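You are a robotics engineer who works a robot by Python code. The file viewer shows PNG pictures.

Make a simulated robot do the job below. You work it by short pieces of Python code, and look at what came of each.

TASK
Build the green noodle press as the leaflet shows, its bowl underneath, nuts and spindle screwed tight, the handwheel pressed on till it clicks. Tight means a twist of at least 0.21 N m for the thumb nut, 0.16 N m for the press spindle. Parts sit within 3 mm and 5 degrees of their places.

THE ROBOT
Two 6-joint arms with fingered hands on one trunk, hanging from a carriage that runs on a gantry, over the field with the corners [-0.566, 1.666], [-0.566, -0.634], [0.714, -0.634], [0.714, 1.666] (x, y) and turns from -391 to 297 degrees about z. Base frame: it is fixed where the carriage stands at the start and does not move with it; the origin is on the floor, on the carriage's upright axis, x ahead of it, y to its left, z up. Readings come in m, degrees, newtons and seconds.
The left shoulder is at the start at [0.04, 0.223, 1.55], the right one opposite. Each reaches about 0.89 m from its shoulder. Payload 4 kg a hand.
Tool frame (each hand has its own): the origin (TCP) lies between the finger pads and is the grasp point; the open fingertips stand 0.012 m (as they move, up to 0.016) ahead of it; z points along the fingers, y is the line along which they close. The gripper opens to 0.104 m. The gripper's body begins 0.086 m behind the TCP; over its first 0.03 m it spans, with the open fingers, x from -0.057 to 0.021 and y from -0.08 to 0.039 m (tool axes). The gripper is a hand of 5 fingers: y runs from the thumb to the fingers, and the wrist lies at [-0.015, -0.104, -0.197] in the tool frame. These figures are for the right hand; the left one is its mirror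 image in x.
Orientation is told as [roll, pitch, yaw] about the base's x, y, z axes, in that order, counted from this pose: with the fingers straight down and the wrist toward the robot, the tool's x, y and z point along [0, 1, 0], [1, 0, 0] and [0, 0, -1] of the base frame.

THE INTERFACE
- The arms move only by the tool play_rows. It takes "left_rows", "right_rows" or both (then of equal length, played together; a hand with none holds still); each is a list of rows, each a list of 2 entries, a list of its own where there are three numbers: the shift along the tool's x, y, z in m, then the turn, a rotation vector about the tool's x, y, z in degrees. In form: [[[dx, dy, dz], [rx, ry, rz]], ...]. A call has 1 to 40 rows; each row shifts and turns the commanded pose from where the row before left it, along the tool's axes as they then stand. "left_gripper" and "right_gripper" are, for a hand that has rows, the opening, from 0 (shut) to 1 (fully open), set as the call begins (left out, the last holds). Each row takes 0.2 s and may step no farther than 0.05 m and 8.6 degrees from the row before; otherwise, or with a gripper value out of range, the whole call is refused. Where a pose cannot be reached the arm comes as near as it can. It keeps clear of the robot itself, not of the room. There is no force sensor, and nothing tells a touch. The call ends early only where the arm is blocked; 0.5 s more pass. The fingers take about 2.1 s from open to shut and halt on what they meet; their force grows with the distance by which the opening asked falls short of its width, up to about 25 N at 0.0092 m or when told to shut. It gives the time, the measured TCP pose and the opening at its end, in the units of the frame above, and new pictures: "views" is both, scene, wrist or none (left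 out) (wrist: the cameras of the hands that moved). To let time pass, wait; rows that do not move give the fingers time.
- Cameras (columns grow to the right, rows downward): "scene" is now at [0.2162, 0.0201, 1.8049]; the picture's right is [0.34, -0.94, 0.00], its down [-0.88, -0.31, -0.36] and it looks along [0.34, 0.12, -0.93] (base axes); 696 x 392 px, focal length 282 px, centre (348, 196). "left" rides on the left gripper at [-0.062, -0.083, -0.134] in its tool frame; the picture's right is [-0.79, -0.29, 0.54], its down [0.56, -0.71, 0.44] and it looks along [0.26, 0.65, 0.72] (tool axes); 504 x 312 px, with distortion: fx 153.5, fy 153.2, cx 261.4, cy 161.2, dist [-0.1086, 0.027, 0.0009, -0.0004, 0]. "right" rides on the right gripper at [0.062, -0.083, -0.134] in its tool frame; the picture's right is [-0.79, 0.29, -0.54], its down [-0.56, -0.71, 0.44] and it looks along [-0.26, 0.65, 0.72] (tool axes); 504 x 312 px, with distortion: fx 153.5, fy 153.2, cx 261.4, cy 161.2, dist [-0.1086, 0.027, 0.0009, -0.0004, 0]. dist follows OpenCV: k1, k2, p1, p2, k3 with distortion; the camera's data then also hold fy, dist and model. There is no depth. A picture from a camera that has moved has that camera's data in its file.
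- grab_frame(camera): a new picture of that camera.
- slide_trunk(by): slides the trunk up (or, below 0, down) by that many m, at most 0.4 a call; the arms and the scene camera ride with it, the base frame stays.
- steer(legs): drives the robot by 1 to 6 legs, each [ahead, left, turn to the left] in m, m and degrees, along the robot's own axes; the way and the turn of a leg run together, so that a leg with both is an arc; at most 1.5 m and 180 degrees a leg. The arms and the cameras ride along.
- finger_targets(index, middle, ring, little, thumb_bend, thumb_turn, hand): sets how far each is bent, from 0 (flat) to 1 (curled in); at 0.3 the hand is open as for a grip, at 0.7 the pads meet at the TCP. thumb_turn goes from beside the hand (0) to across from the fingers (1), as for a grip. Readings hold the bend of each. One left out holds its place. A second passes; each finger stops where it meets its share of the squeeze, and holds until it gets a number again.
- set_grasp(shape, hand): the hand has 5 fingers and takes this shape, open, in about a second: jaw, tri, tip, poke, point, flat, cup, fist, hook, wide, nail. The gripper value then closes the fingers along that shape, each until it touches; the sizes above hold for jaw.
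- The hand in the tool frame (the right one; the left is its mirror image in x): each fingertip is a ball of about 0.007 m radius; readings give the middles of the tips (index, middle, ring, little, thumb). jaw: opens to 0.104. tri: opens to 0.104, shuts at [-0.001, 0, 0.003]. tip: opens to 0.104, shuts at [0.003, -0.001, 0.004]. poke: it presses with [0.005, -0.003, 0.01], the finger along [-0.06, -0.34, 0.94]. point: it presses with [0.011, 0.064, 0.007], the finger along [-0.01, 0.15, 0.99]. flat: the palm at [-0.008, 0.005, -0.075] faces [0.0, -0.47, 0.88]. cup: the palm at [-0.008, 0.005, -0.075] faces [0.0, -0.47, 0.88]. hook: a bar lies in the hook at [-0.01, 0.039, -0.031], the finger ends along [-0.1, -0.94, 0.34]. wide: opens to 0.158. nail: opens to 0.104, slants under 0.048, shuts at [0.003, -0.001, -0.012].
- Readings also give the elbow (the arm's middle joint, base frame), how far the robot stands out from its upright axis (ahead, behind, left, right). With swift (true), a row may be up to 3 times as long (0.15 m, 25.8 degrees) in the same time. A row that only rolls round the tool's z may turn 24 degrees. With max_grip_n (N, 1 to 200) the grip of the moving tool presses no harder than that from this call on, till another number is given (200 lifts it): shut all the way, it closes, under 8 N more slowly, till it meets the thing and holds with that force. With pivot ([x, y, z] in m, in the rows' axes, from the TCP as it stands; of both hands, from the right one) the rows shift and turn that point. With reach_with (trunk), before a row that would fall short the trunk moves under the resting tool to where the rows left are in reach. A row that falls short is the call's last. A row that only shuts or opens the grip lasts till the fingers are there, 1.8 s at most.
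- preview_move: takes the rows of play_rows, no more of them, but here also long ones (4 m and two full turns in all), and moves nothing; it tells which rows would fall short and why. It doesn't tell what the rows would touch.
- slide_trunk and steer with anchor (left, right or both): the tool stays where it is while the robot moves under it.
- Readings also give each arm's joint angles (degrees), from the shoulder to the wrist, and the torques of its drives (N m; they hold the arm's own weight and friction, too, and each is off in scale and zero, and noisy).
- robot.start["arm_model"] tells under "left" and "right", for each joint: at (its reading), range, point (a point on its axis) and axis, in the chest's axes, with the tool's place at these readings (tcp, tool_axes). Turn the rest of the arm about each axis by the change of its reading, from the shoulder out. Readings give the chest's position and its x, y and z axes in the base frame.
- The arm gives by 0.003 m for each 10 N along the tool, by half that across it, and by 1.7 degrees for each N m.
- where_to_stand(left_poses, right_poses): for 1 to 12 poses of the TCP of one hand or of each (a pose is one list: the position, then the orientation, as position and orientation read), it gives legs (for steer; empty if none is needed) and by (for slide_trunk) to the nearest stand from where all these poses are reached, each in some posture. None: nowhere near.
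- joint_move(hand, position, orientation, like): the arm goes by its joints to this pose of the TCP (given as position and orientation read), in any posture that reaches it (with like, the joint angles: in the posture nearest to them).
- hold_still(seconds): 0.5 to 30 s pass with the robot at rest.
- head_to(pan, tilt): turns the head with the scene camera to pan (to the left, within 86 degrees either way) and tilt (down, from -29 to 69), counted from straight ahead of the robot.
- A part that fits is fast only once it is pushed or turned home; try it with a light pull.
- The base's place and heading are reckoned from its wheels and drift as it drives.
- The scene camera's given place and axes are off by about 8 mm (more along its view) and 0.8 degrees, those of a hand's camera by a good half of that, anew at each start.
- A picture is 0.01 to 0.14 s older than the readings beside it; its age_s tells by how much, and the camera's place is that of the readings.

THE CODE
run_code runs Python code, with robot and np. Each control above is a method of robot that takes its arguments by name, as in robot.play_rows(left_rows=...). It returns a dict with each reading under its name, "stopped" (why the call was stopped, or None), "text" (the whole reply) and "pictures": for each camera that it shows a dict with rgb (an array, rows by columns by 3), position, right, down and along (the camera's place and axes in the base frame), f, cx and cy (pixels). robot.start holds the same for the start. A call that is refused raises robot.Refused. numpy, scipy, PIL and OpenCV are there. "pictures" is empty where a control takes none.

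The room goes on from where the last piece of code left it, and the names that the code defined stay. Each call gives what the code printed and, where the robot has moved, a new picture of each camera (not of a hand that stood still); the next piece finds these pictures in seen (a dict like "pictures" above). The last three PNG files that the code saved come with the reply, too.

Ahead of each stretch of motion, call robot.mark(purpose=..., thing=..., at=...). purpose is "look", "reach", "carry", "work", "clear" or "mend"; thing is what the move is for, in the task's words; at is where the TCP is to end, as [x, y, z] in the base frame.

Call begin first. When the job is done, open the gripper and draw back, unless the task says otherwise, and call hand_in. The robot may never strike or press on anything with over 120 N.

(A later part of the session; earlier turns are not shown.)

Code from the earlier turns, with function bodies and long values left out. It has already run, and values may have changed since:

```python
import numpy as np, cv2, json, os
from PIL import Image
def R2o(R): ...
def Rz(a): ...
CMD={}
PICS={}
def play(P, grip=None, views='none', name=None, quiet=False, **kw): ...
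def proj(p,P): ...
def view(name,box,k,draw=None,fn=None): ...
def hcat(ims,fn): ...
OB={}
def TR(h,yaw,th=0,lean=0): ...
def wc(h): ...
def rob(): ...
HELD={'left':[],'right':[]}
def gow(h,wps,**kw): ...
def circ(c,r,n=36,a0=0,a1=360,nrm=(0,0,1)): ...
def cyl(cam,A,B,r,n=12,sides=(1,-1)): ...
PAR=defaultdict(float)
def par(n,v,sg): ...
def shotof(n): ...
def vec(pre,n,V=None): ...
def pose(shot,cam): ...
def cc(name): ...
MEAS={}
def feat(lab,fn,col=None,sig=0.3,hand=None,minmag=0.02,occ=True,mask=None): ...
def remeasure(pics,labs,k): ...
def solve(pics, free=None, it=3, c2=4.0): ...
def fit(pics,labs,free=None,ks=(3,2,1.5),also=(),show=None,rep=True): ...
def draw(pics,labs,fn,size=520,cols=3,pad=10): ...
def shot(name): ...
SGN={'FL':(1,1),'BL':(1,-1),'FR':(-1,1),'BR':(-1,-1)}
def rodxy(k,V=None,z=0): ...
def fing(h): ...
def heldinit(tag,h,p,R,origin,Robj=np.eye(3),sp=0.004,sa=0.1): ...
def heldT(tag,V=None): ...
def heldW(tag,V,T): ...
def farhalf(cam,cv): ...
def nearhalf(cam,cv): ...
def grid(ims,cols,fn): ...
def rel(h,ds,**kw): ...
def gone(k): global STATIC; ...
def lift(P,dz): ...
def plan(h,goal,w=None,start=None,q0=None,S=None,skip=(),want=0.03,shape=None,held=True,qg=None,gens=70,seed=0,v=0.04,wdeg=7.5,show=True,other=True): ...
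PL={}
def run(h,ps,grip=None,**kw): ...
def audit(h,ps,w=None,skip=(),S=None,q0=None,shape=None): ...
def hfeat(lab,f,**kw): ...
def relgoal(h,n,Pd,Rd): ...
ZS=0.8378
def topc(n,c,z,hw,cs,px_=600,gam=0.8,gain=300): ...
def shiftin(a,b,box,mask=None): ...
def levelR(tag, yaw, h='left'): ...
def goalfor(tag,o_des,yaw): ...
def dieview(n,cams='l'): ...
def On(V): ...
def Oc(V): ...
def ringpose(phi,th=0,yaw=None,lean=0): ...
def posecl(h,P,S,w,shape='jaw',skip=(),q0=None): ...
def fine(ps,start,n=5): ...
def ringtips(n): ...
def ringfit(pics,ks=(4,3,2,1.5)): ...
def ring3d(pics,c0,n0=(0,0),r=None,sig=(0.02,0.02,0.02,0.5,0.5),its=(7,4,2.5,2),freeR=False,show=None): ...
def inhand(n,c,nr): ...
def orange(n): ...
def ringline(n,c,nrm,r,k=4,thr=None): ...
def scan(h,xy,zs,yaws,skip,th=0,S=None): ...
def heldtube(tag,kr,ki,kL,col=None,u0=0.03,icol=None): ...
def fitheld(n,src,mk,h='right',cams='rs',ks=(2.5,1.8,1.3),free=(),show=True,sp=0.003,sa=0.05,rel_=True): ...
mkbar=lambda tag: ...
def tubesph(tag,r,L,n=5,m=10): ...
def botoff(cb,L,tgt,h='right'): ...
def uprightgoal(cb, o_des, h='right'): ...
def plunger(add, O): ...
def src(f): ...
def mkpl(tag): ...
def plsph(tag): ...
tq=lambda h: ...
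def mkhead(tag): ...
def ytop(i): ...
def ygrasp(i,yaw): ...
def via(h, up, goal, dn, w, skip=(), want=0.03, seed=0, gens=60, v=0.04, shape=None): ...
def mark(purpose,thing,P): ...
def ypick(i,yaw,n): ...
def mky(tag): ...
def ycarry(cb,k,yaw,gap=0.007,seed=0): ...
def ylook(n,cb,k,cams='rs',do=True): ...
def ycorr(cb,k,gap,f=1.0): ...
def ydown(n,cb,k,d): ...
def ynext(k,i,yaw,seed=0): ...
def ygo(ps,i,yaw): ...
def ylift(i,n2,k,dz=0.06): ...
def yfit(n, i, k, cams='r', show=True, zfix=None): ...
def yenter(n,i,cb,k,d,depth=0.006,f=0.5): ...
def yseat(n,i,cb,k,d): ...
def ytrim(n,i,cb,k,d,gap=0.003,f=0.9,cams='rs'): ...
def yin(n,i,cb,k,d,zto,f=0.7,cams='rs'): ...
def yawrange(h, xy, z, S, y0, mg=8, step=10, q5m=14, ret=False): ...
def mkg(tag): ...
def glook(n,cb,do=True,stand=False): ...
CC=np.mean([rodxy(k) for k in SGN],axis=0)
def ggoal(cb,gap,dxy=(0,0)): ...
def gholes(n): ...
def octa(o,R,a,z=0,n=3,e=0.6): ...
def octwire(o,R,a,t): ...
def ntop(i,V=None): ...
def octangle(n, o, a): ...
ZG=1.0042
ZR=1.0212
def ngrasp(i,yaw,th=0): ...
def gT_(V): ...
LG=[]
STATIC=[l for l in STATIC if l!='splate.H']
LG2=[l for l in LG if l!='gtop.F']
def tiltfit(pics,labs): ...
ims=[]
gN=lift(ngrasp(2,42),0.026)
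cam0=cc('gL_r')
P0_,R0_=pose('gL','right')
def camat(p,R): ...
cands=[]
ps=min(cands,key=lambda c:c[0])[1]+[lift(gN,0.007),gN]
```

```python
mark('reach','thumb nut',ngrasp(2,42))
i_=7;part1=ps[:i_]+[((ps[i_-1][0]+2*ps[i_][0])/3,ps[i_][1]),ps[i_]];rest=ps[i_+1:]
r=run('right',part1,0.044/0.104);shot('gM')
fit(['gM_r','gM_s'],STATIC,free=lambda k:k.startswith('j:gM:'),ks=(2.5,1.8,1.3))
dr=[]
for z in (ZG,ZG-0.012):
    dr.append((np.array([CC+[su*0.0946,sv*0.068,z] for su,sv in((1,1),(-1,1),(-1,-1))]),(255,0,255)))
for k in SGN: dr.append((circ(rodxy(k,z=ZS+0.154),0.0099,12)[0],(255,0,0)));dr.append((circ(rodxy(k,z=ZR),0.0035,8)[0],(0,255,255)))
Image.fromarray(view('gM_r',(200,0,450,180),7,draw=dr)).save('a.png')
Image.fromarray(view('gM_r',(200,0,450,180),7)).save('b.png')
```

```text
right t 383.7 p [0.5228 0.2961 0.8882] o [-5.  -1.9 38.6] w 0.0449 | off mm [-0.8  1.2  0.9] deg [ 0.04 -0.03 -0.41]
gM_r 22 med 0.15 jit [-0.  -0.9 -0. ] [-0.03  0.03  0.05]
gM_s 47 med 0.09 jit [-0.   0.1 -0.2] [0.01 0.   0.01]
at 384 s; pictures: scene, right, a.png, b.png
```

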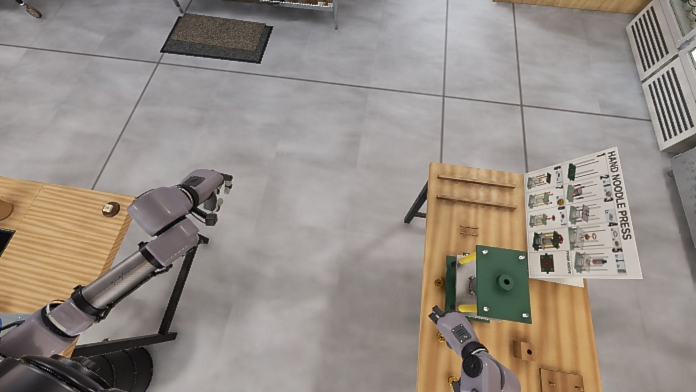

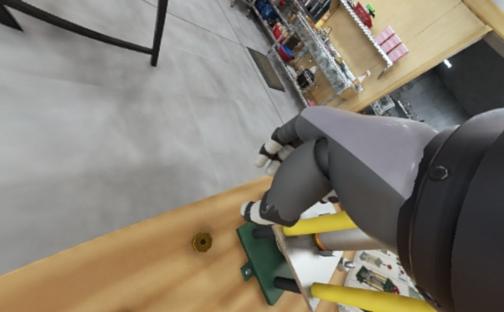

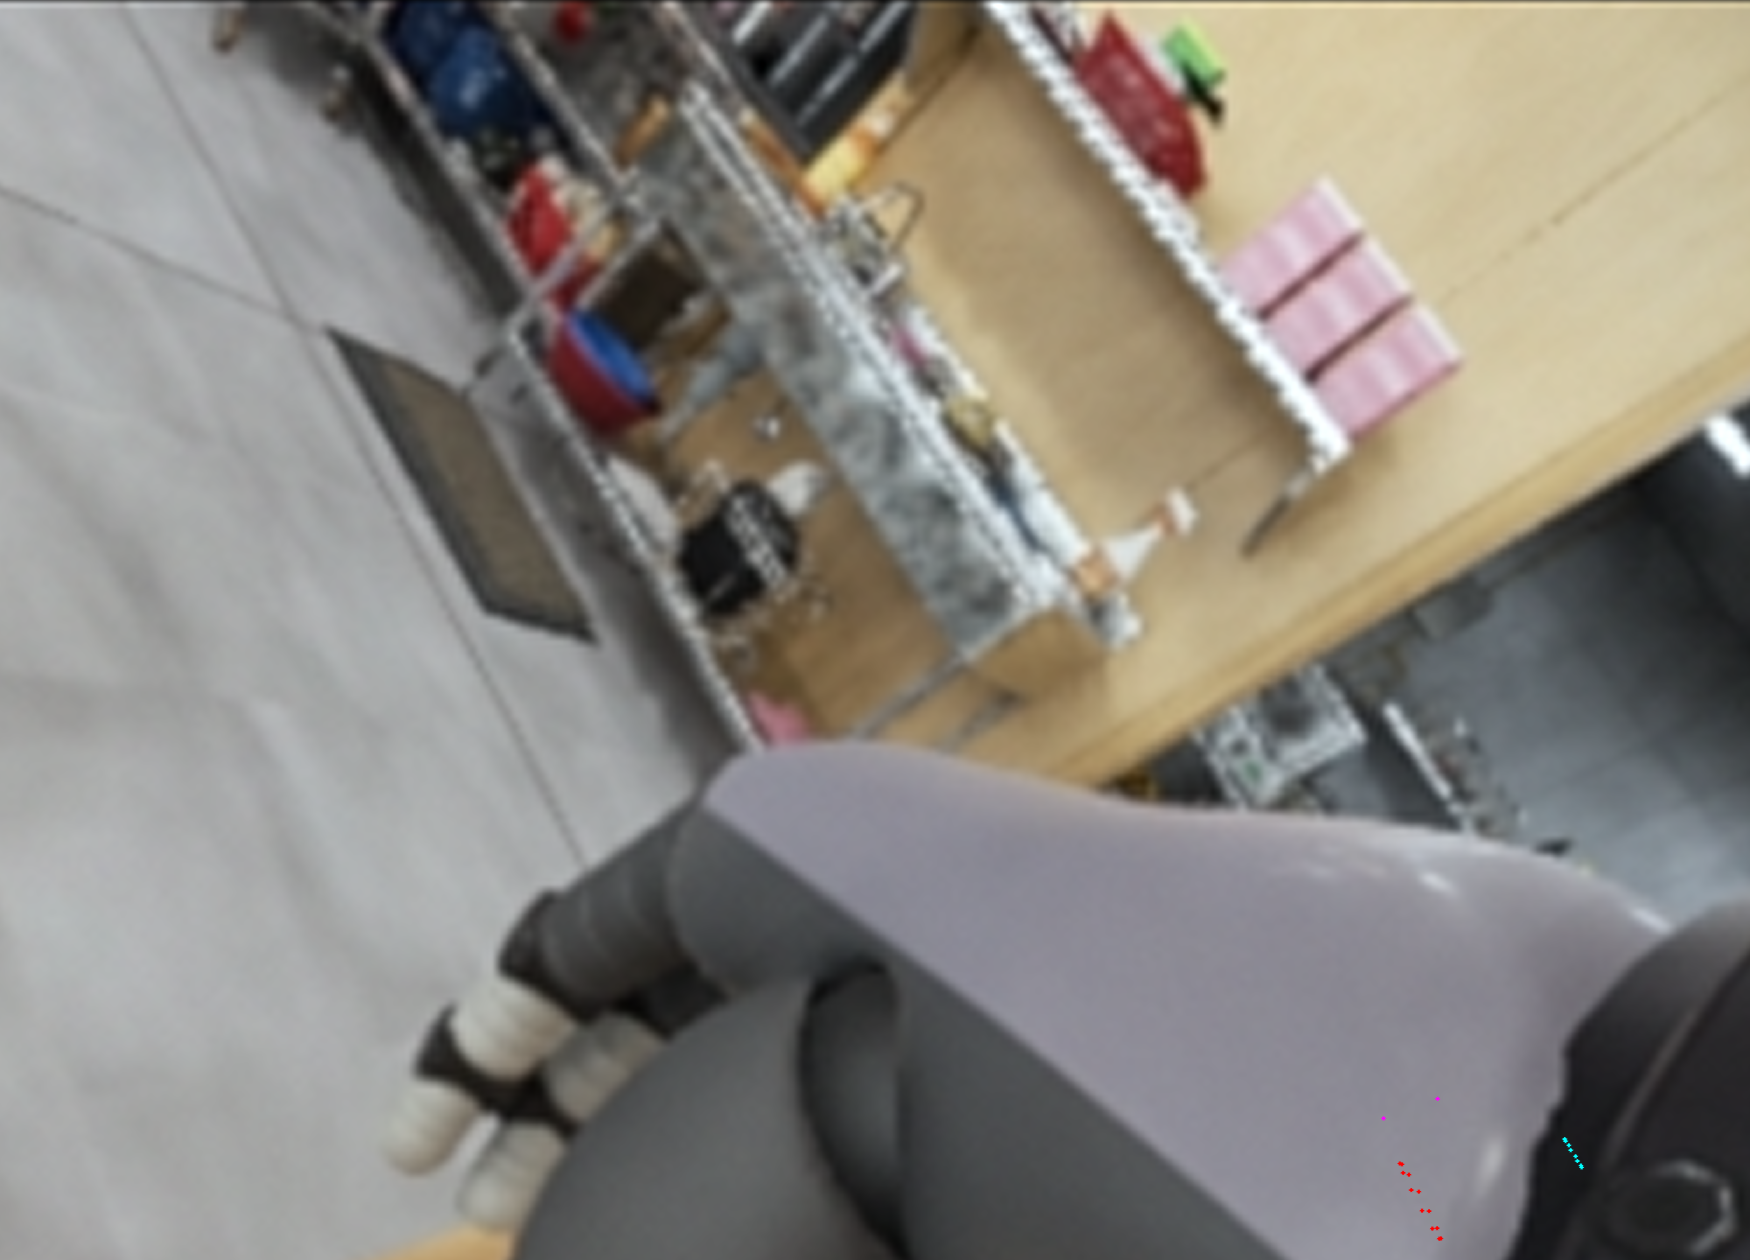

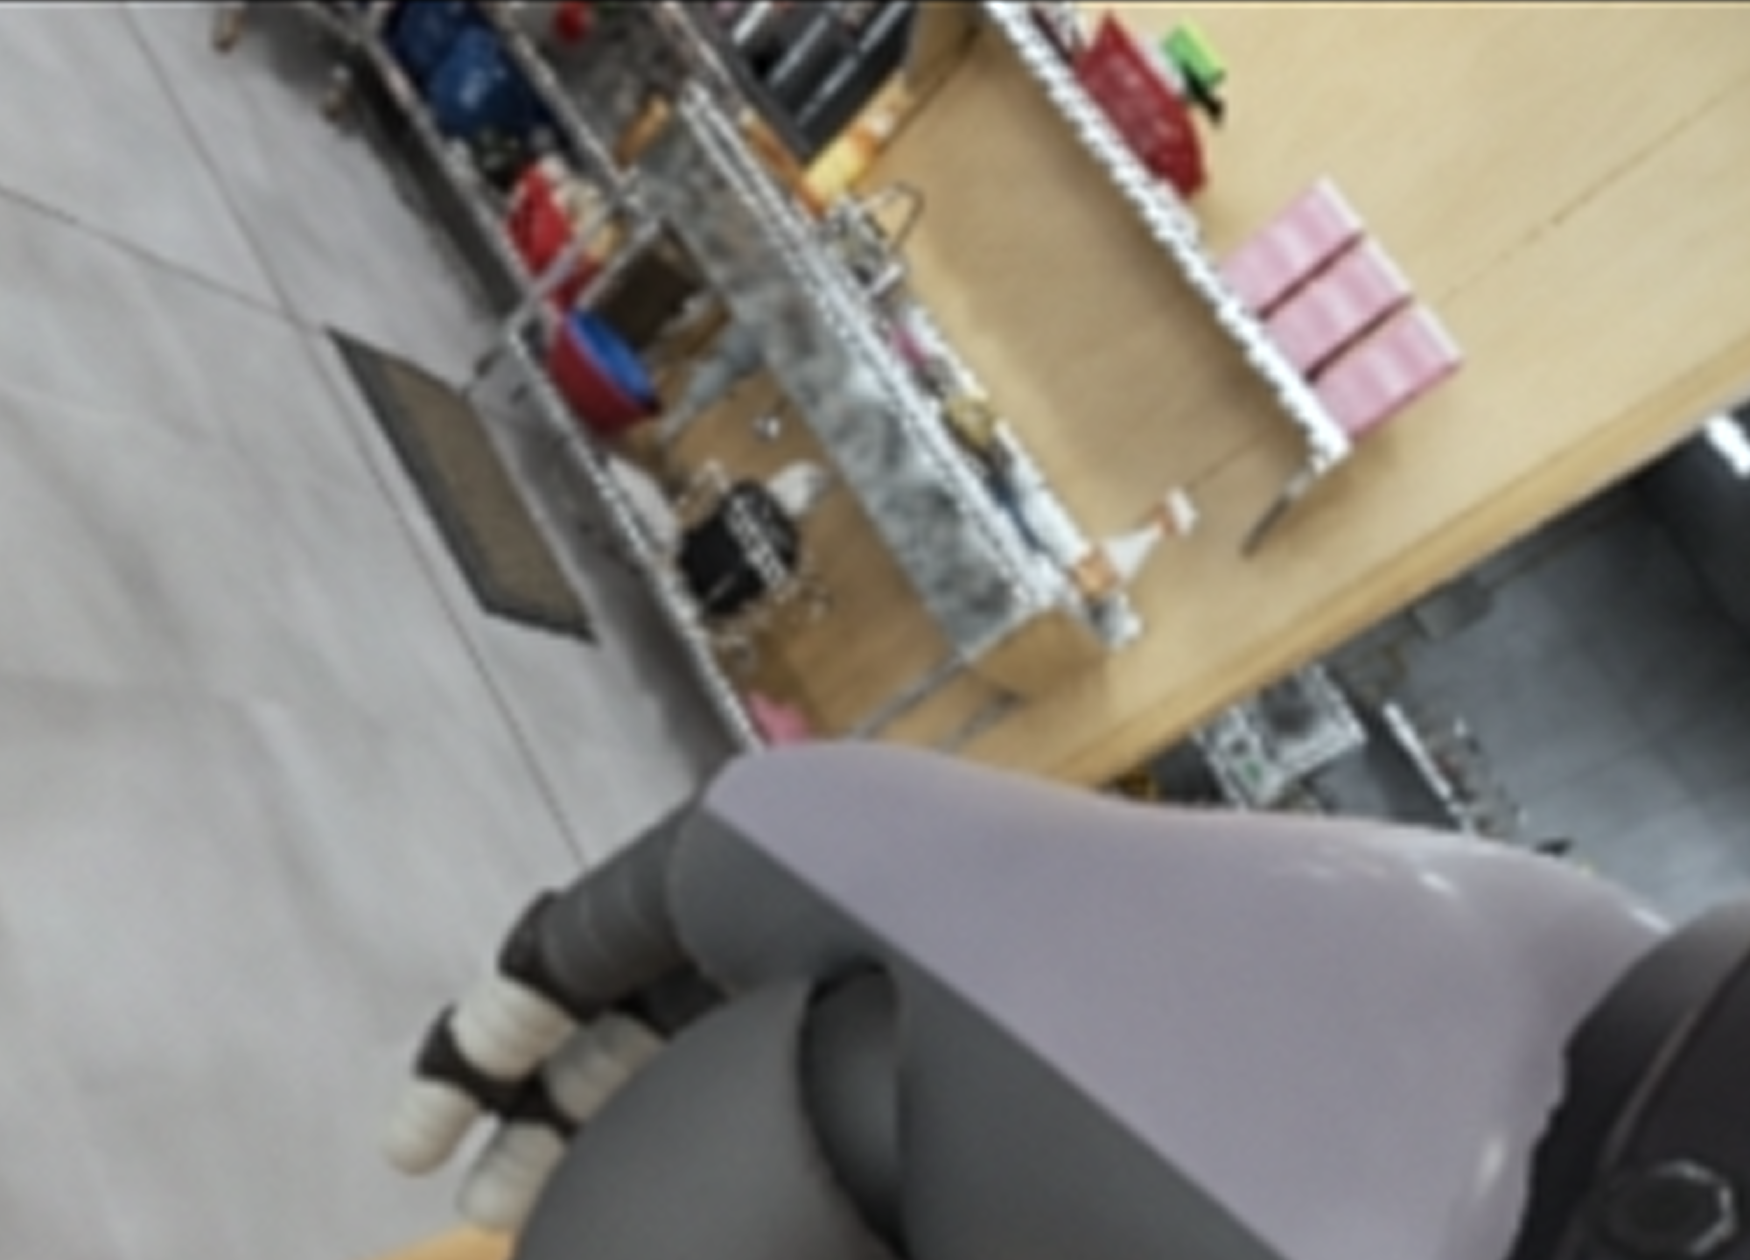

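```python
print(cc('gM_s').keys())
tiltfit(['gM_s'],LG);tiltfit(['gM_s','gL_r','gK_r'],LG2)
dr=[]
for z in (ZG,ZG-0.012):
    dr.append((np.array([CC+[su*0.0946,sv*0.068,z] for su,sv in((1,1),(-1,1),(-1,-1),(1,-1))]),(255,0,255)))
for k in SGN: dr.append((circ(rodxy(k,z=ZG),0.0048,8)[0],(255,0,0)))
Image.fromarray(view('gM_s',(440,235,545,335),12,draw=dr)).save('a.png')
```

```text
dict_keys(['position', 'right', 'down', 'along', 'f', 'cx', 'cy', 'age_s', 'rgb', 'cam', 'st', 'stand', 'obs', 'lin', 'sph', 'Rm', 'fy', 'name'])
['gM_s'] [   0.254    -1.4082 1003.1161] [-0.7937 -0.833  -0.2924]
['gM_s', 'gL_r', 'gK_r'] [  -0.0052    0.0059 1004.7103] [0.7059 0.4146 0.3591]
at 384 s; pictures: a.png
```

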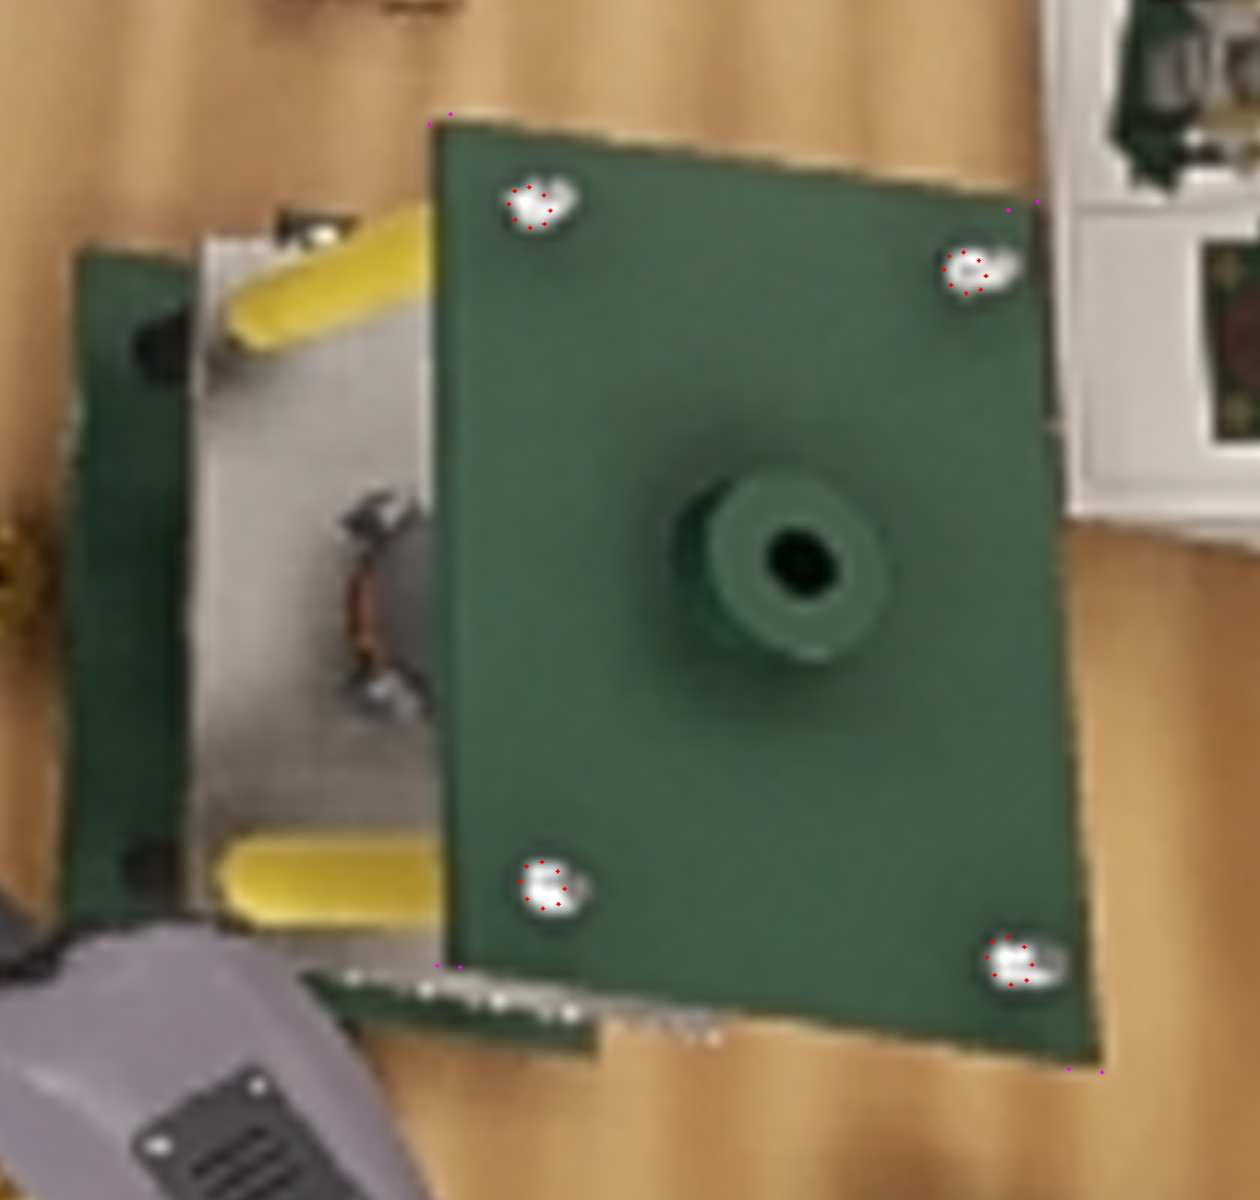

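```python
par('vp',0,0.0003);par('vq',0,0.0003);PAR['vx'],PAR['vy']=CC[0],CC[1]-0.0002;PAR['vz']=ZG;PAR['va']=np.radians(0.3)
STATIC=STATIC+LG2
r=run('right',rest)
def nlook(n,i,ks=(2.5,1.8,1.3),cams='rs',ang=True):
    shot(n);pics=[n+'_'+c_ for c_ in cams]
    if ang:
        an=octangle(n+'_r',ntop(i),PAR['Na']-0.0003);print('flats',an,'had',np.degrees(PAR['N%da'%i]).round(1));par('N%da'%i,np.radians(an),0.3)
    L=['N%d.%s'%(i,s_) for s_ in 'tb']
    fit(pics,STATIC+L,free=lambda k:k.startswith('j:%s:'%n) or k=='N%da'%i,ks=ks)
    Pm,Rm=pose(n,'right');t=Rm.T@(ntop(i)-Pm);print('top in tool',(t*1000).round(1),'flats %.1f'%np.degrees(PAR['N%da'%i]),'yaw',R2o(Rm).round(1))
    P=ntop(i)-[0,0,0.004];cam=cc(n+'_r');uv=proj(cam,P[None])[0];r_=38
    view(n+'_r',(uv[0]-r_,uv[1]-r_,uv[0]+r_,uv[1]+r_),11,draw=octwire(ntop(i),Rz(np.degrees(PAR['N%da'%i])),PAR['Na'],PAR['Nt'])+[(circ(ntop(i),0.004,10)[0],(0,255,255))],fn='a.png');return t
t=nlook('n2a',2)
```

```text
right t 385.1 p [0.4836 0.2534 0.7853] o [ 0.1  0.  41.8] w 0.0449 | off mm [-2.2  1.   1.1] deg [ 0.07  0.07 -0.23]
flats 15.0 had -17.9
n2a_r 38 med 0.23 jit [-0.8  0.8 -0.5] [ 0.01 -0.03 -0.08]
n2a_s 103 med 0.13 jit [-0.1  0.3 -0.2] [0.02 0.02 0.02]
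top in tool [-4.3  1.3 26. ] flats 8.8 yaw [ 0.  -0.1 41.7]
at 385 s; pictures: scene, right, a.png
```

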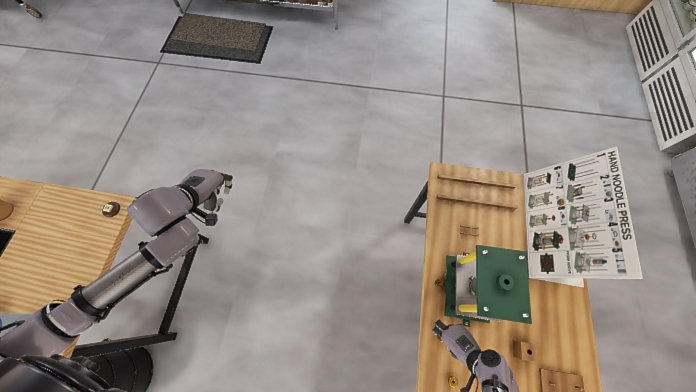

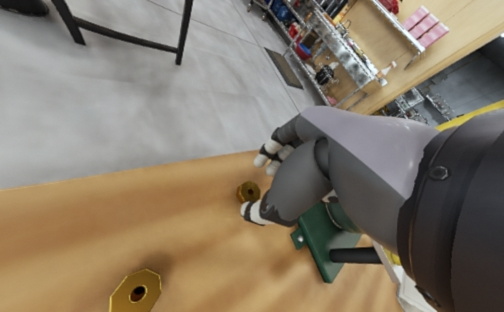

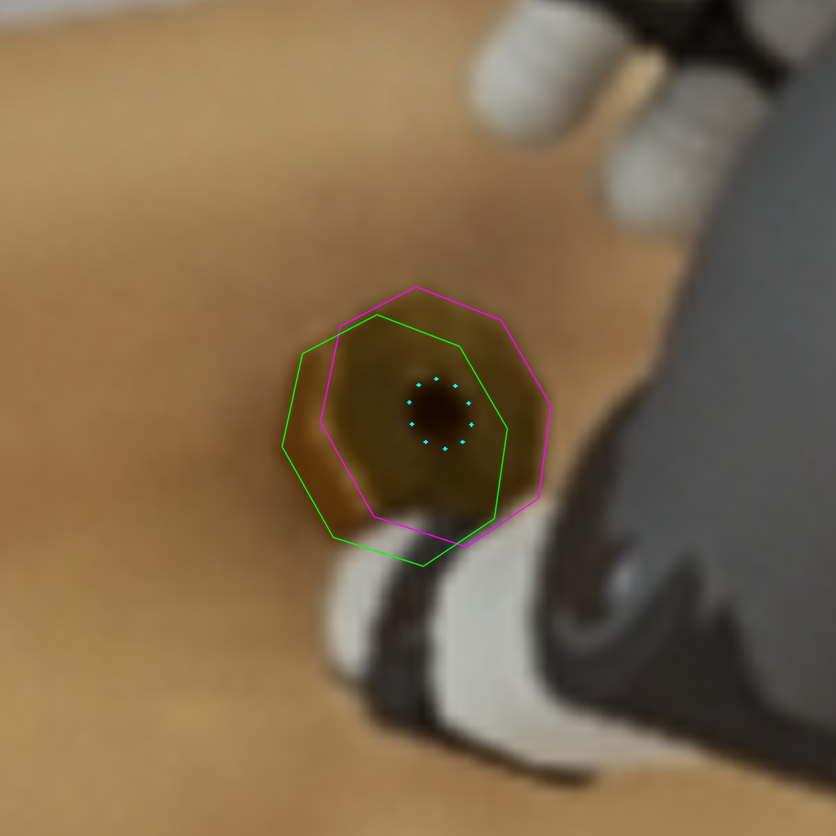

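```python
def ndown(n,n2,i,yaw,th=0):
    g=relgoal('right',n,*ngrasp(i,yaw,th))
    gow('right',[lift(g,0.012),g],v=0.01,w=6,blend=0.005)
    return nlook(n2,i,ang=False)
t=ndown('n2a','n2b',2,55)
```

```text
right t 386.4 p [0.4868 0.2525 0.7577] o [-0.1 -0.1 54.7] w 0.0449 | off mm [-1.8  2.3  0.7] deg [ 0.08 -0.17 -0.66]
n2b_r 36 med 0.41 jit [-0.7  0.7 -0.1] [-0.   -0.02 -0.11]
n2b_s 95 med 0.12 jit [-0.1  0.3 -0.3] [0.02 0.01 0.02]
top in tool [-0.2 -0.3 -1.4] flats 12.5 yaw [-0.1 -0.1 54.6]
at 386 s; pictures: scene, right, a.png
```

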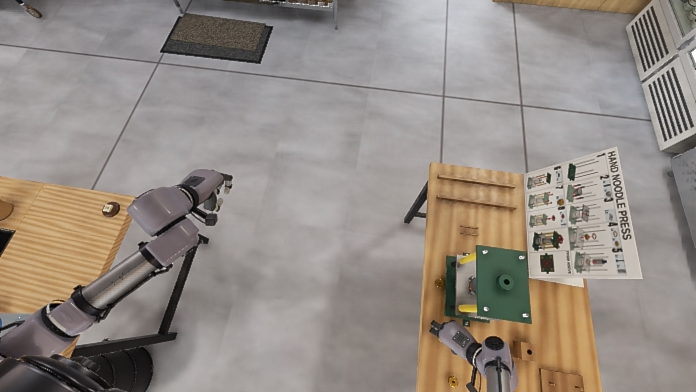

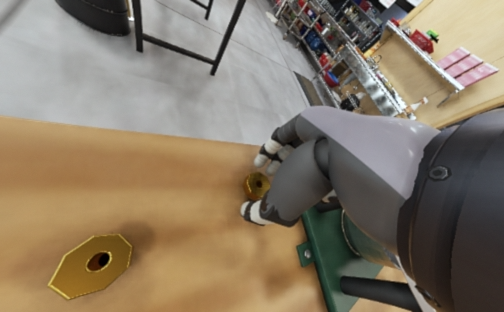

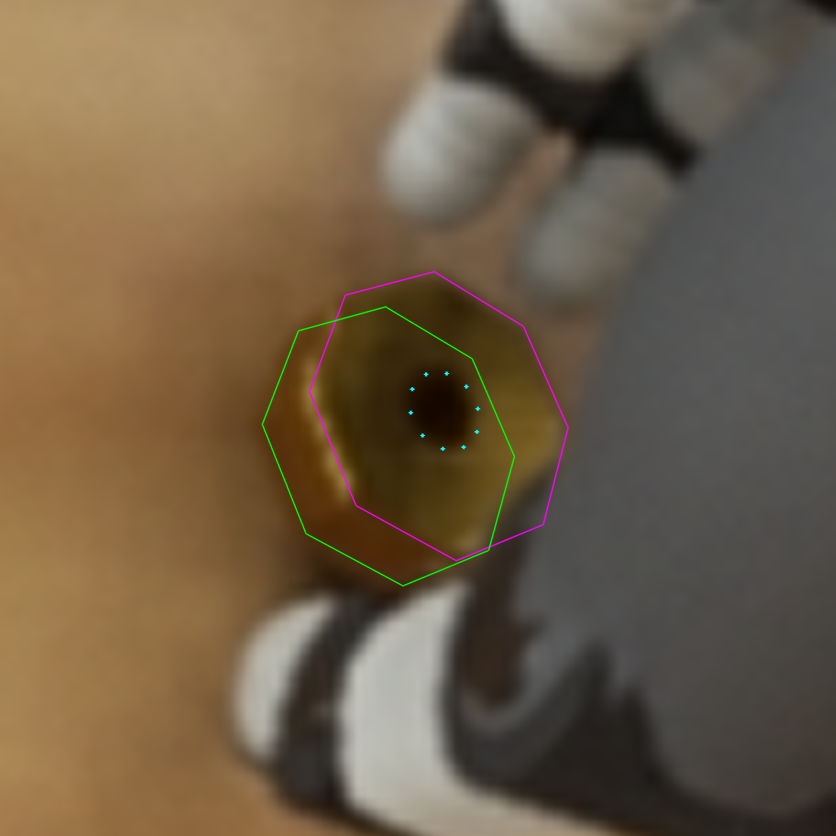

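```python
def mkn(tag):
    hfeat(tag+'.h',lambda V,c,o,R:circ(o,V['Nh'],14,nrm=R[:,2]),col=(1,1,0.3),minmag=0.006,occ=False,mask=lambda cam,cv:np.full(len(cv[0]),cam['cam']=='right'))
    hfeat(tag+'.t',lambda V,c,o,R:octa(o,R,V['Na']),col=None,minmag=0.012,sig=0.5,mask=farhalf)
    hfeat(tag+'.b',lambda V,c,o,R:octa(o,R,V['Na'],-V['Nt']),col=None,minmag=0.01,mask=nearhalf,sig=0.5)
    return [tag+'.h',tag+'.t',tag+'.b']
def nheld(n,cb,cams='r',sp=0.001,sa=0.03,do=True,k=None):
    if do: shot(n)
    cb=fitheld(n,cb,mkn,cams=cams,ks=(2.2,1.6,1.2),sp=sp,sa=sa,show=False);o,R=heldW(cb[0],PAR,pose(n,'right'));ims=[]
    for c_ in 'rs':
        cam=cc(n+'_'+c_);P=o-[0,0,0.008];uv=proj(cam,P[None])[0];r_=np.abs(proj(cam,circ(P,0.034,12)[0])-uv).max()
        dr=octwire(o,R,PAR['Na'],PAR['Nt'])+[(circ(o,0.004,10)[0],(0,255,255))]+([(circ(rodxy(k,z=ZR),0.0035,10)[0],(255,0,0)),(circ(rodxy(k,z=ZG),0.0048,10)[0],(255,0,0))] if k else [])
        ims.append(view(n+'_'+c_,(uv[0]-r_,uv[1]-r_,uv[0]+r_,uv[1]+r_),800/(2*r_),draw=dr))
    hcat(ims,'a.png');print('in tool',(heldT(cb[0])[0]*1000).round(1));return cb
def nlift(n2,n3,i,k,dz=0.03):
    play({'right':[CMD['right']]},0.017/0.104,max_grip_n=20);fing('right')
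    heldinit('N%d@%s'%(i,n2),'right',*pose(n2,'right'),ntop(i),Rz(np.degrees(PAR['N%da'%i])));gone('N%d'%i)
    mark('carry','thumb nut',(rodxy(k,z=ZR+0.017),TR('right',90)))
    rel('right',[[0,0,dz]],v=0.02);fing('right')
    return nheld(n3,('N%d@%s'%(i,n2),n2),sp=0.0015,sa=0.05)
cb=nlift('n2b','n2c',2,'FR')
```

```text
right t 387.7 p [0.4867 0.2525 0.7576] o [-0.1  0.  55.2] w 0.0244 | off mm [-1.9  2.3  0.6] deg [-0.01 -0.11 -0.16]
right w 0.0244 bend [0.61, 0.63, 0.99, 1.0, 0.61, 1.0] tips [[6.6, 20.1, 3.3], [-9.7, 17.6, 2.9], [-1.1, -16.9, 2.7]]
right t 388.8 p [0.4858 0.2511 0.788 ] o [-0.1  0.  55.2] w 0.0237 | off mm [-2.8  0.9  1. ] deg [-0.01 -0.11 -0.16]
right w 0.0237 bend [0.61, 0.63, 1.0, 1.0, 0.61, 1.0] tips [[6.4, 18.5, 3.5], [-10.0, 17.8, 3.0], [-1.1, -16.9, 2.7]]
n2c_r 34 med 0.19 jit [-0.9  1.3 -0. ] [ 0.01  0.   -0.04]
origin [0.485  0.2523 0.7911] axis [2.46 1.45]
N2@n2c d [0.1 1.5 1.5] rot [-0.78  2.63  1.18] sd [0.74 0.21 0.97] [1.94 1.59 2.28]
in tool [ 0.9  0.7 -2.8]
at 389 s; pictures: scene, right, a.png
```

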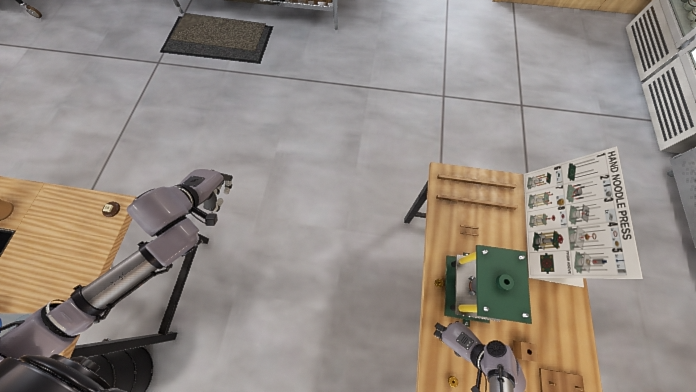

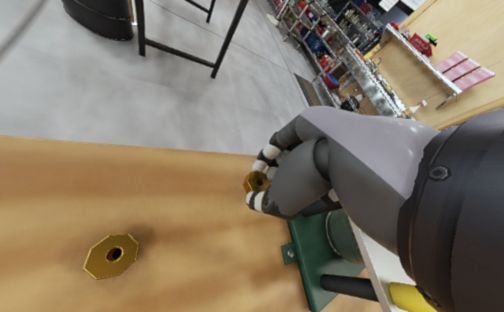

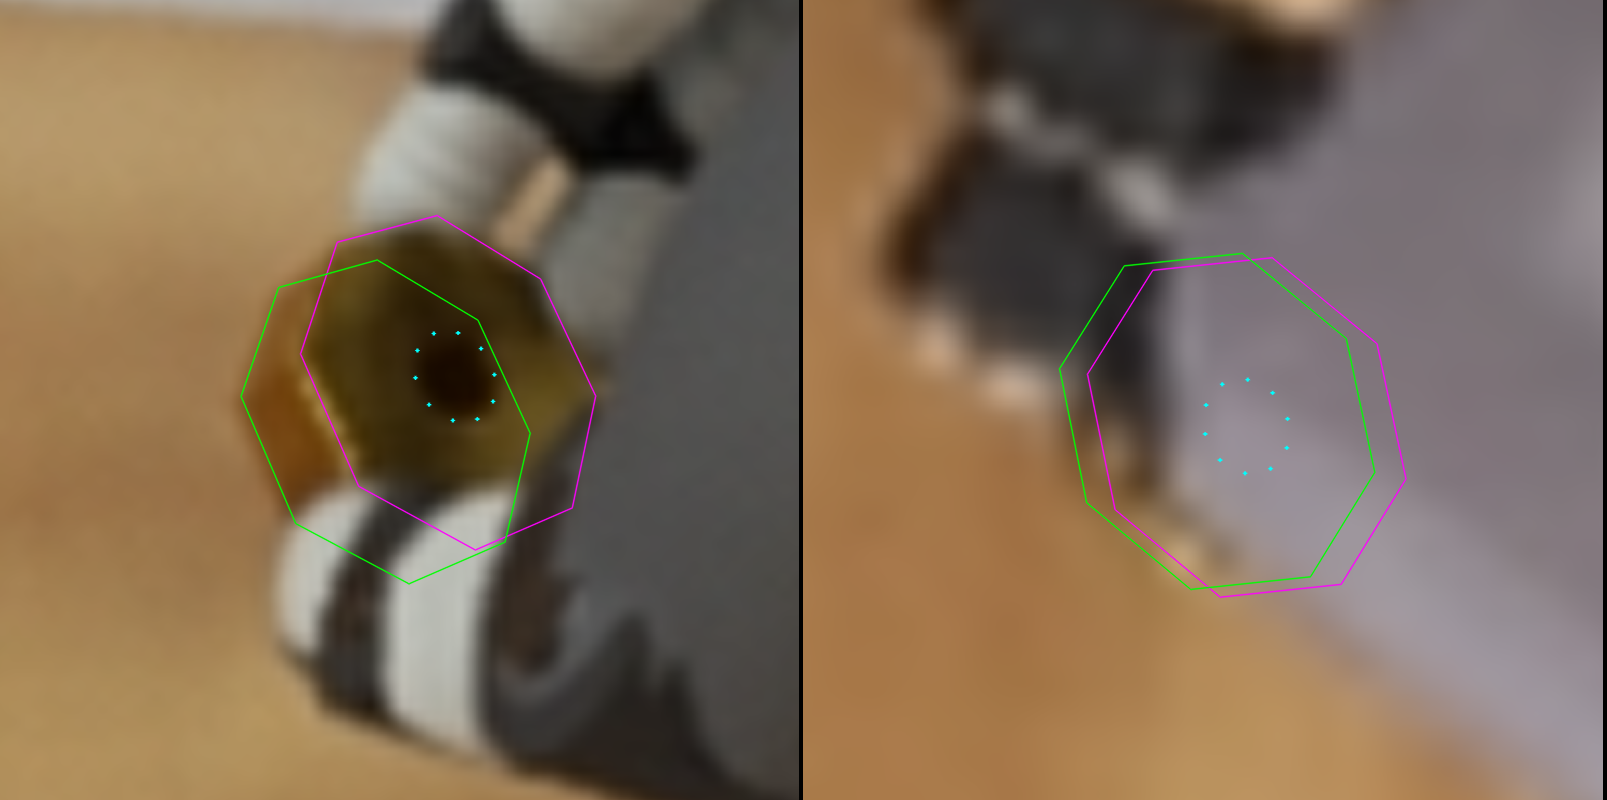

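```python
NH=0.0184
def nfit(n,i,cams='r',k=None,do=True,dz=0.0,sz=0.0003):
    src_='N%d@n%db'%(i,i);t0,Ro=heldT(src_);p,R=pose(n,'right') if not do else (shot(n),pose(n,'right'))[1]
    tag='N%d@%s'%(i,n);heldinit(tag,'right',p,R,p+R@(t0+[0,0,dz]),R@Ro,sp=0.0015,sa=0.015);par(tag+':2',0,sz);par(tag+':5',0,0.1)
    L=mkn(tag);pics=[n+'_'+c_ for c_ in cams];o,Rn=heldW(tag,PAR,(p,R))
    for x in pics: PICS[x]['obs']=dict(OB,nheld=('c',o[0],o[1],0.016,o[2]-0.0184,o[2]))
    for ks in (2.2,1.6,1.2):
        remeasure(pics,STATIC,ks)
        for x in pics: ob=PICS[x]['obs'];PICS[x]['obs']={'table':OB['table']};remeasure([x],L,ks);PICS[x]['obs']=ob
        solve(pics,lambda k_:k_.startswith((tag+':','j:'+n+':')),it=3)
    cb=(tag,n);o,R=heldW(tag,PAR,pose(n,'right'));ims=[]
    for c_ in 'rs':
        cam=cc(n+'_'+c_);P=o-[0,0,0.012];uv=proj(cam,P[None])[0];r_=np.abs(proj(cam,circ(P,0.04,12)[0])-uv).max()
        dr=octwire(o,R,PAR['Na'],PAR['Nt'])+[(circ(o,0.004,10)[0],(0,255,255))]+([(circ(rodxy(k,z=ZR),0.0035,10)[0],(255,0,0)),(circ(rodxy(k,z=ZG),0.0048,10)[0],(255,0,0))] if k else [])
        ims.append(view(n+'_'+c_,(uv[0]-r_,uv[1]-r_,uv[0]+r_,uv[1]+r_),800/(2*r_),draw=dr))
    hcat(ims,'a.png');print('in tool',(heldT(tag)[0]*1000).round(1),'axis',np.degrees(R[:2,2]).round(1),'jit',(vec('j:%s:right:'%n,6)[:3]*1000).round(1))
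    d=(o-R[:,2]*NH-rodxy(k,z=ZR)) if k else None
    if k: print('bottom-tip',(d*1000).round(1))
    return cb,d
for k in SGN:
    feat('rod%s.s'%k,lambda V,c,k=k:cyl(c,rodxy(k,V,z=ZG+0.004),rodxy(k,V,z=ZR-0.003),V['rt'],4),col=(-1,-0.7,-1),sig=0.45)
    feat('rod%s.t'%k,lambda V,c,k=k:circ(rodxy(k,V,z=V['ZR']),V['rt']-0.0003,12),col=(-1,-0.7,-1),sig=0.45,mask=farhalf)
LS=['rod%s.%s'%(k,s_) for k in SGN for s_ in 'st']
for n in('gK_r','gL_r','gJ_r'): PICS[n]['obs']=dict(OB)
fit(['gK_r','gL_r','gM_s','n2a_s'],LS+STATIC,free=lambda k:k in('rt','ZR','vx','vy','va','vz') or k.startswith(('j:gK:','j:gL:')),ks=(2,1.5,1.2));print(PAR['rt'],PAR['ZR'],(gT_(PAR)[0]-CC)*1000,np.degrees(PAR['va']))
draw(['gK_r','gL_r','gM_s'],LS+LG2,'b.png',size=620)
cb,_=nfit('n2c',2,do=False)
```

```text
gK_r 190 med 0.25 jit [-0.1 -0.2 -0.5] [ 0.05  0.24 -0.03]
gL_r 99 med 0.20 jit [-0.9  0.2 -0.7] [-0.03  0.07 -0.06]
gM_s 143 med 0.13 jit [ 0.   0.2 -0.3] [0.01 0.01 0.02]
n2a_s 156 med 0.18 jit [-0.1  0.3 -0.2] [0.02 0.02 0.02]
0.003914946435871224 1.0189392133077124 [   0.2808   -0.3308 1004.0272] 0.31477688387712643
in tool [ 0.4  1.6 -1.5] axis [0.6 0.2] jit [-0.9  1.3 -0. ]
at 389 s; pictures: b.png, a.png
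```

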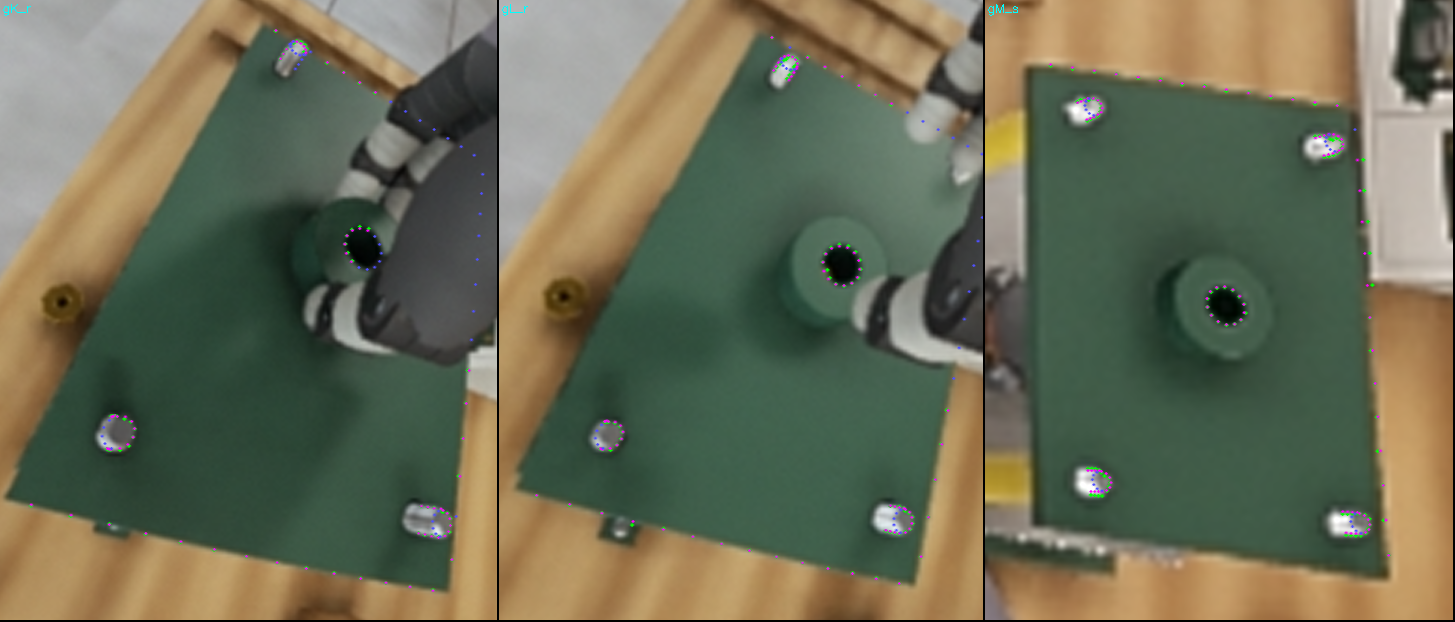

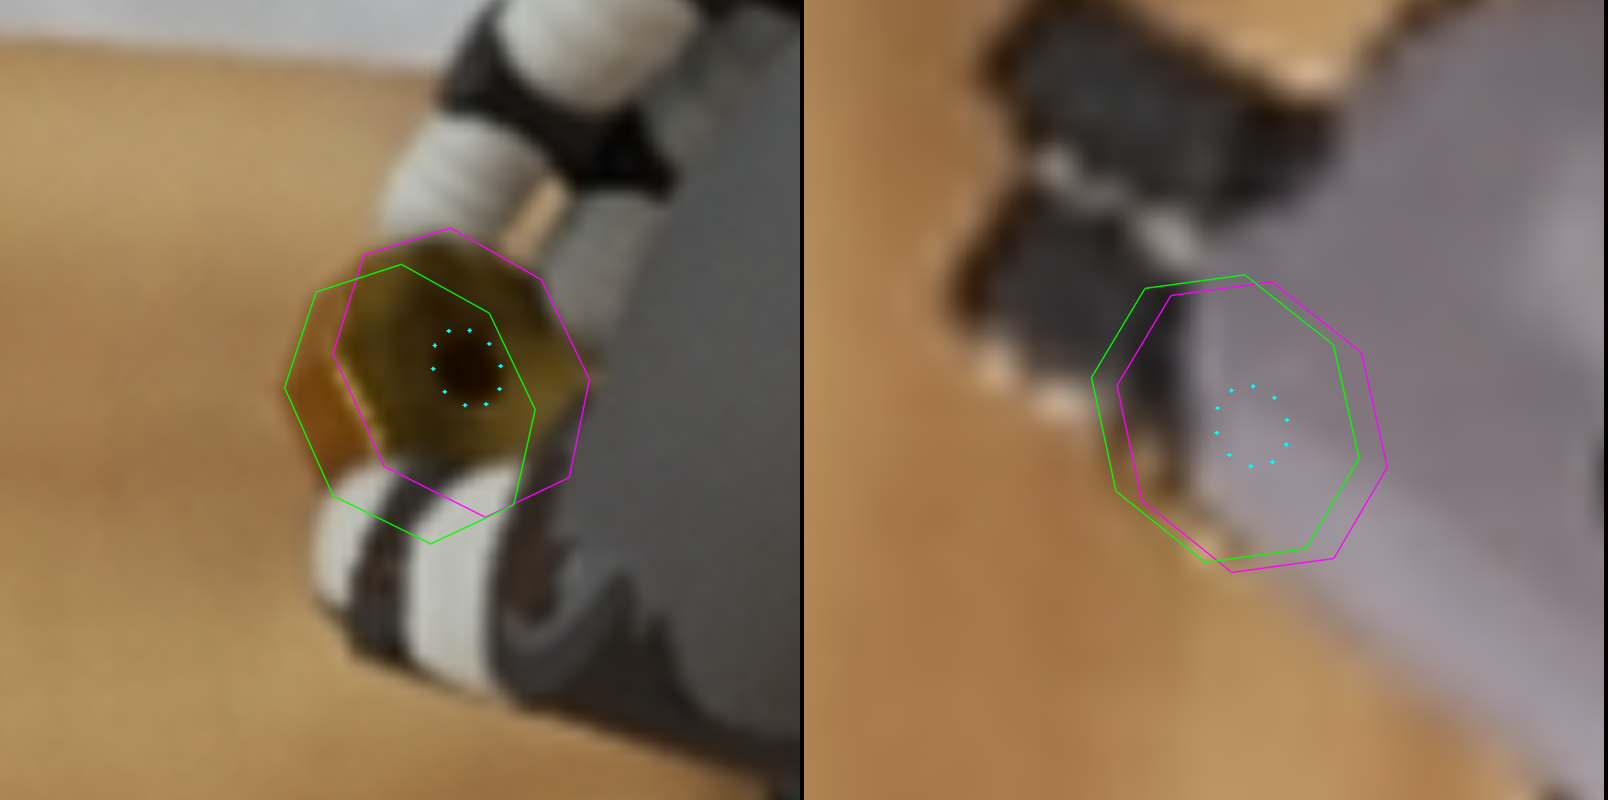

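```python
ZR=1.020;STATIC=STATIC+LS
def ngoal(cb,k,yaw,gap,th=0):
    t,Ro=heldT(cb[0]);R=TR('right',yaw,th);return rodxy(k,z=ZR+gap+NH)-R@t,R
def ncarry(cb,k,yaw,gap=0.007,th=0,seeds=(1,2),want=0.022):
    t,Ro=heldT(cb[0]);HELD['right']=[(t-Ro[:,2]*0.005,0.015),(t-Ro[:,2]*0.011,0.008)]
    g=ngoal(cb,k,yaw,gap,th);c_=[]
    for sd in seeds:
        ps=plan('right',lift(g,0.016),want=want,gens=80,seed=sd,v=0.045,wdeg=8);c_.append((len(ps)+PL['right']['lack']*500,ps))
    ps=min(c_,key=lambda c:c[0])[1]+[lift(g,0.006),g];audit('right',fine(ps,wc('right'),3));return ps
ps=ncarry(cb,'FR',90)
for p,R in ps: print(p.round(3),R2o(R).round(0))
for yw in (100,90,80,0,-100,-115,-125,-135): print(yw,posecl('right',ngoal(cb,'FR',yw,-0.008),rob(),0.024,'tri',skip=('rodFR',)))
```

```text
right plan rows 9 len 0.33 (direct 0.29) minclear 0.015 lack 0.000 margin 16 q5 -54 q [ -5.  33. 109.  71. -99. -84.]
right plan rows 9 len 0.33 (direct 0.29) minclear 0.015 lack 0.001 margin 16 q5 -54 q [ -5.  33. 109.  71. -99. -84.]
right rows 33 err 0.0000 margin 16 jump 4 q5 -55 [ -5.  31. 107.  69. -99. -86.] [(0.0042, 'rodFR', 'held'), (0.0178, 'splate', 'f3'), (0.0212, 'gtop', 'held')]
[0.486 0.252 0.804] [-1. -1. 59.]
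[0.485 0.26  0.844] [-2. -3. 66.]
[0.49  0.267 0.885] [-3. -4. 72.]
[0.499 0.272 0.925] [-3. -5. 78.]
[0.512 0.272 0.965] [-3. -4. 83.]
[0.528 0.265 1.003] [-2. -3. 87.]
[0.549 0.25  1.036] [-1. -1. 89.]
[0.574 0.226 1.06 ] [-0.  1. 90.]
[0.584 0.214 1.06 ] [ 0.  0. 90.]
[0.584 0.214 1.05 ] [ 0.  0. 90.]
[0.584 0.214 1.044] [ 0.  0. 90.]
100 (array([  -1.,   27.,  102.,   64., -107.,  -97.]), 0.0, 8, [(0.0062, 'gtop', 'held'), (0.0176, 'YSFR', 'held')])
90 (array([ -5.,  30., 104.,  67., -98., -89.]), 0.0, 17, [(0.0062, 'gtop', 'held'), (0.0176, 'YSFR', 'held')])
80 (array([ -8.,  32., 107.,  69., -90., -80.]), 0.0, 25, [(0.0062, 'gtop', 'held'), (0.0176, 'YSFR', 'held')])
0 (array([-28.,  19., 121.,  18., -54.,  -2.]), 0.0, 23, [(0.0062, 'gtop', 'held'), (0.0176, 'YSFR', 'held')])
-100 (array([-11., -11., 102., -48., -89.,  87.]), 0.0, 12, [(0.0062, 'gtop', 'held'), (0.0176, 'YSFR', 'held')])
-115 (array([ -6., -11.,  98., -47., -99.,  99.]), 0.0, 12, [(0.0062, 'gtop', 'held'), (0.0176, 'YSFR', 'held')])
-125 (array([  -3.,  -10.,   95.,  -45., -105.,  108.]), 0.0, 10, [(0.0062, 'gtop', 'held'), (0.0176, 'YSFR', 'held')])
-135 (array([  -0.,   -9.,   93.,  -41., -111.,  117.]), 0.0, 4, [(0.0062, 'gtop', 'held'), (0.0176, 'YSFR', 'held')])
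at 389 s; pictures: none, as the robot has not moved
```

```python
ps=ncarry(cb,'FR',96,seeds=(1,))
r=run('right',ps);fing('right')
cb,d=nfit('n2d',2,cams='rs',k='FR');print(tq('right'))
draw(['n2d_r','n2d_s'],STATIC,'b.png',size=800)
```

```text
right plan rows 9 len 0.33 (direct 0.29) minclear 0.015 lack 0.001 margin 11 q5 -54 q [  -3.   31.  108.   70. -104.  -89.]
right rows 33 err 0.0000 margin 11 jump 4 q5 -55 [  -3.   30.  105.   68. -104.  -91.] [(0.0042, 'rodFR', 'held'), (0.0182, 'splate', 'f3'), (0.0206, 'gtop', 'd3')]
right t 391.4 p [0.583  0.2149 1.0437] o [ 0.1  0.  95.5] w 0.0218 | off mm [-1.5  0.6 -0.2] deg [-0.01  0.1  -0.53]
right w 0.0218 bend [0.61, 0.63, 1.0, 1.0, 0.61, 1.0] tips [[6.4, 18.5, 3.5], [-10.0, 17.8, 3.0], [-0.6, -18.3, 1.3]]
in tool [ 0.7  0.6 -1.4] axis [0.4 0.4] jit [-0.3  0.1 -0.6]
bottom-tip [-1.8 -1.3  6.8]
[ 8.78 10.34 -0.09  8.15 -0.1   0.    0.02]
at 391 s; pictures: scene, right, a.png, b.png
```

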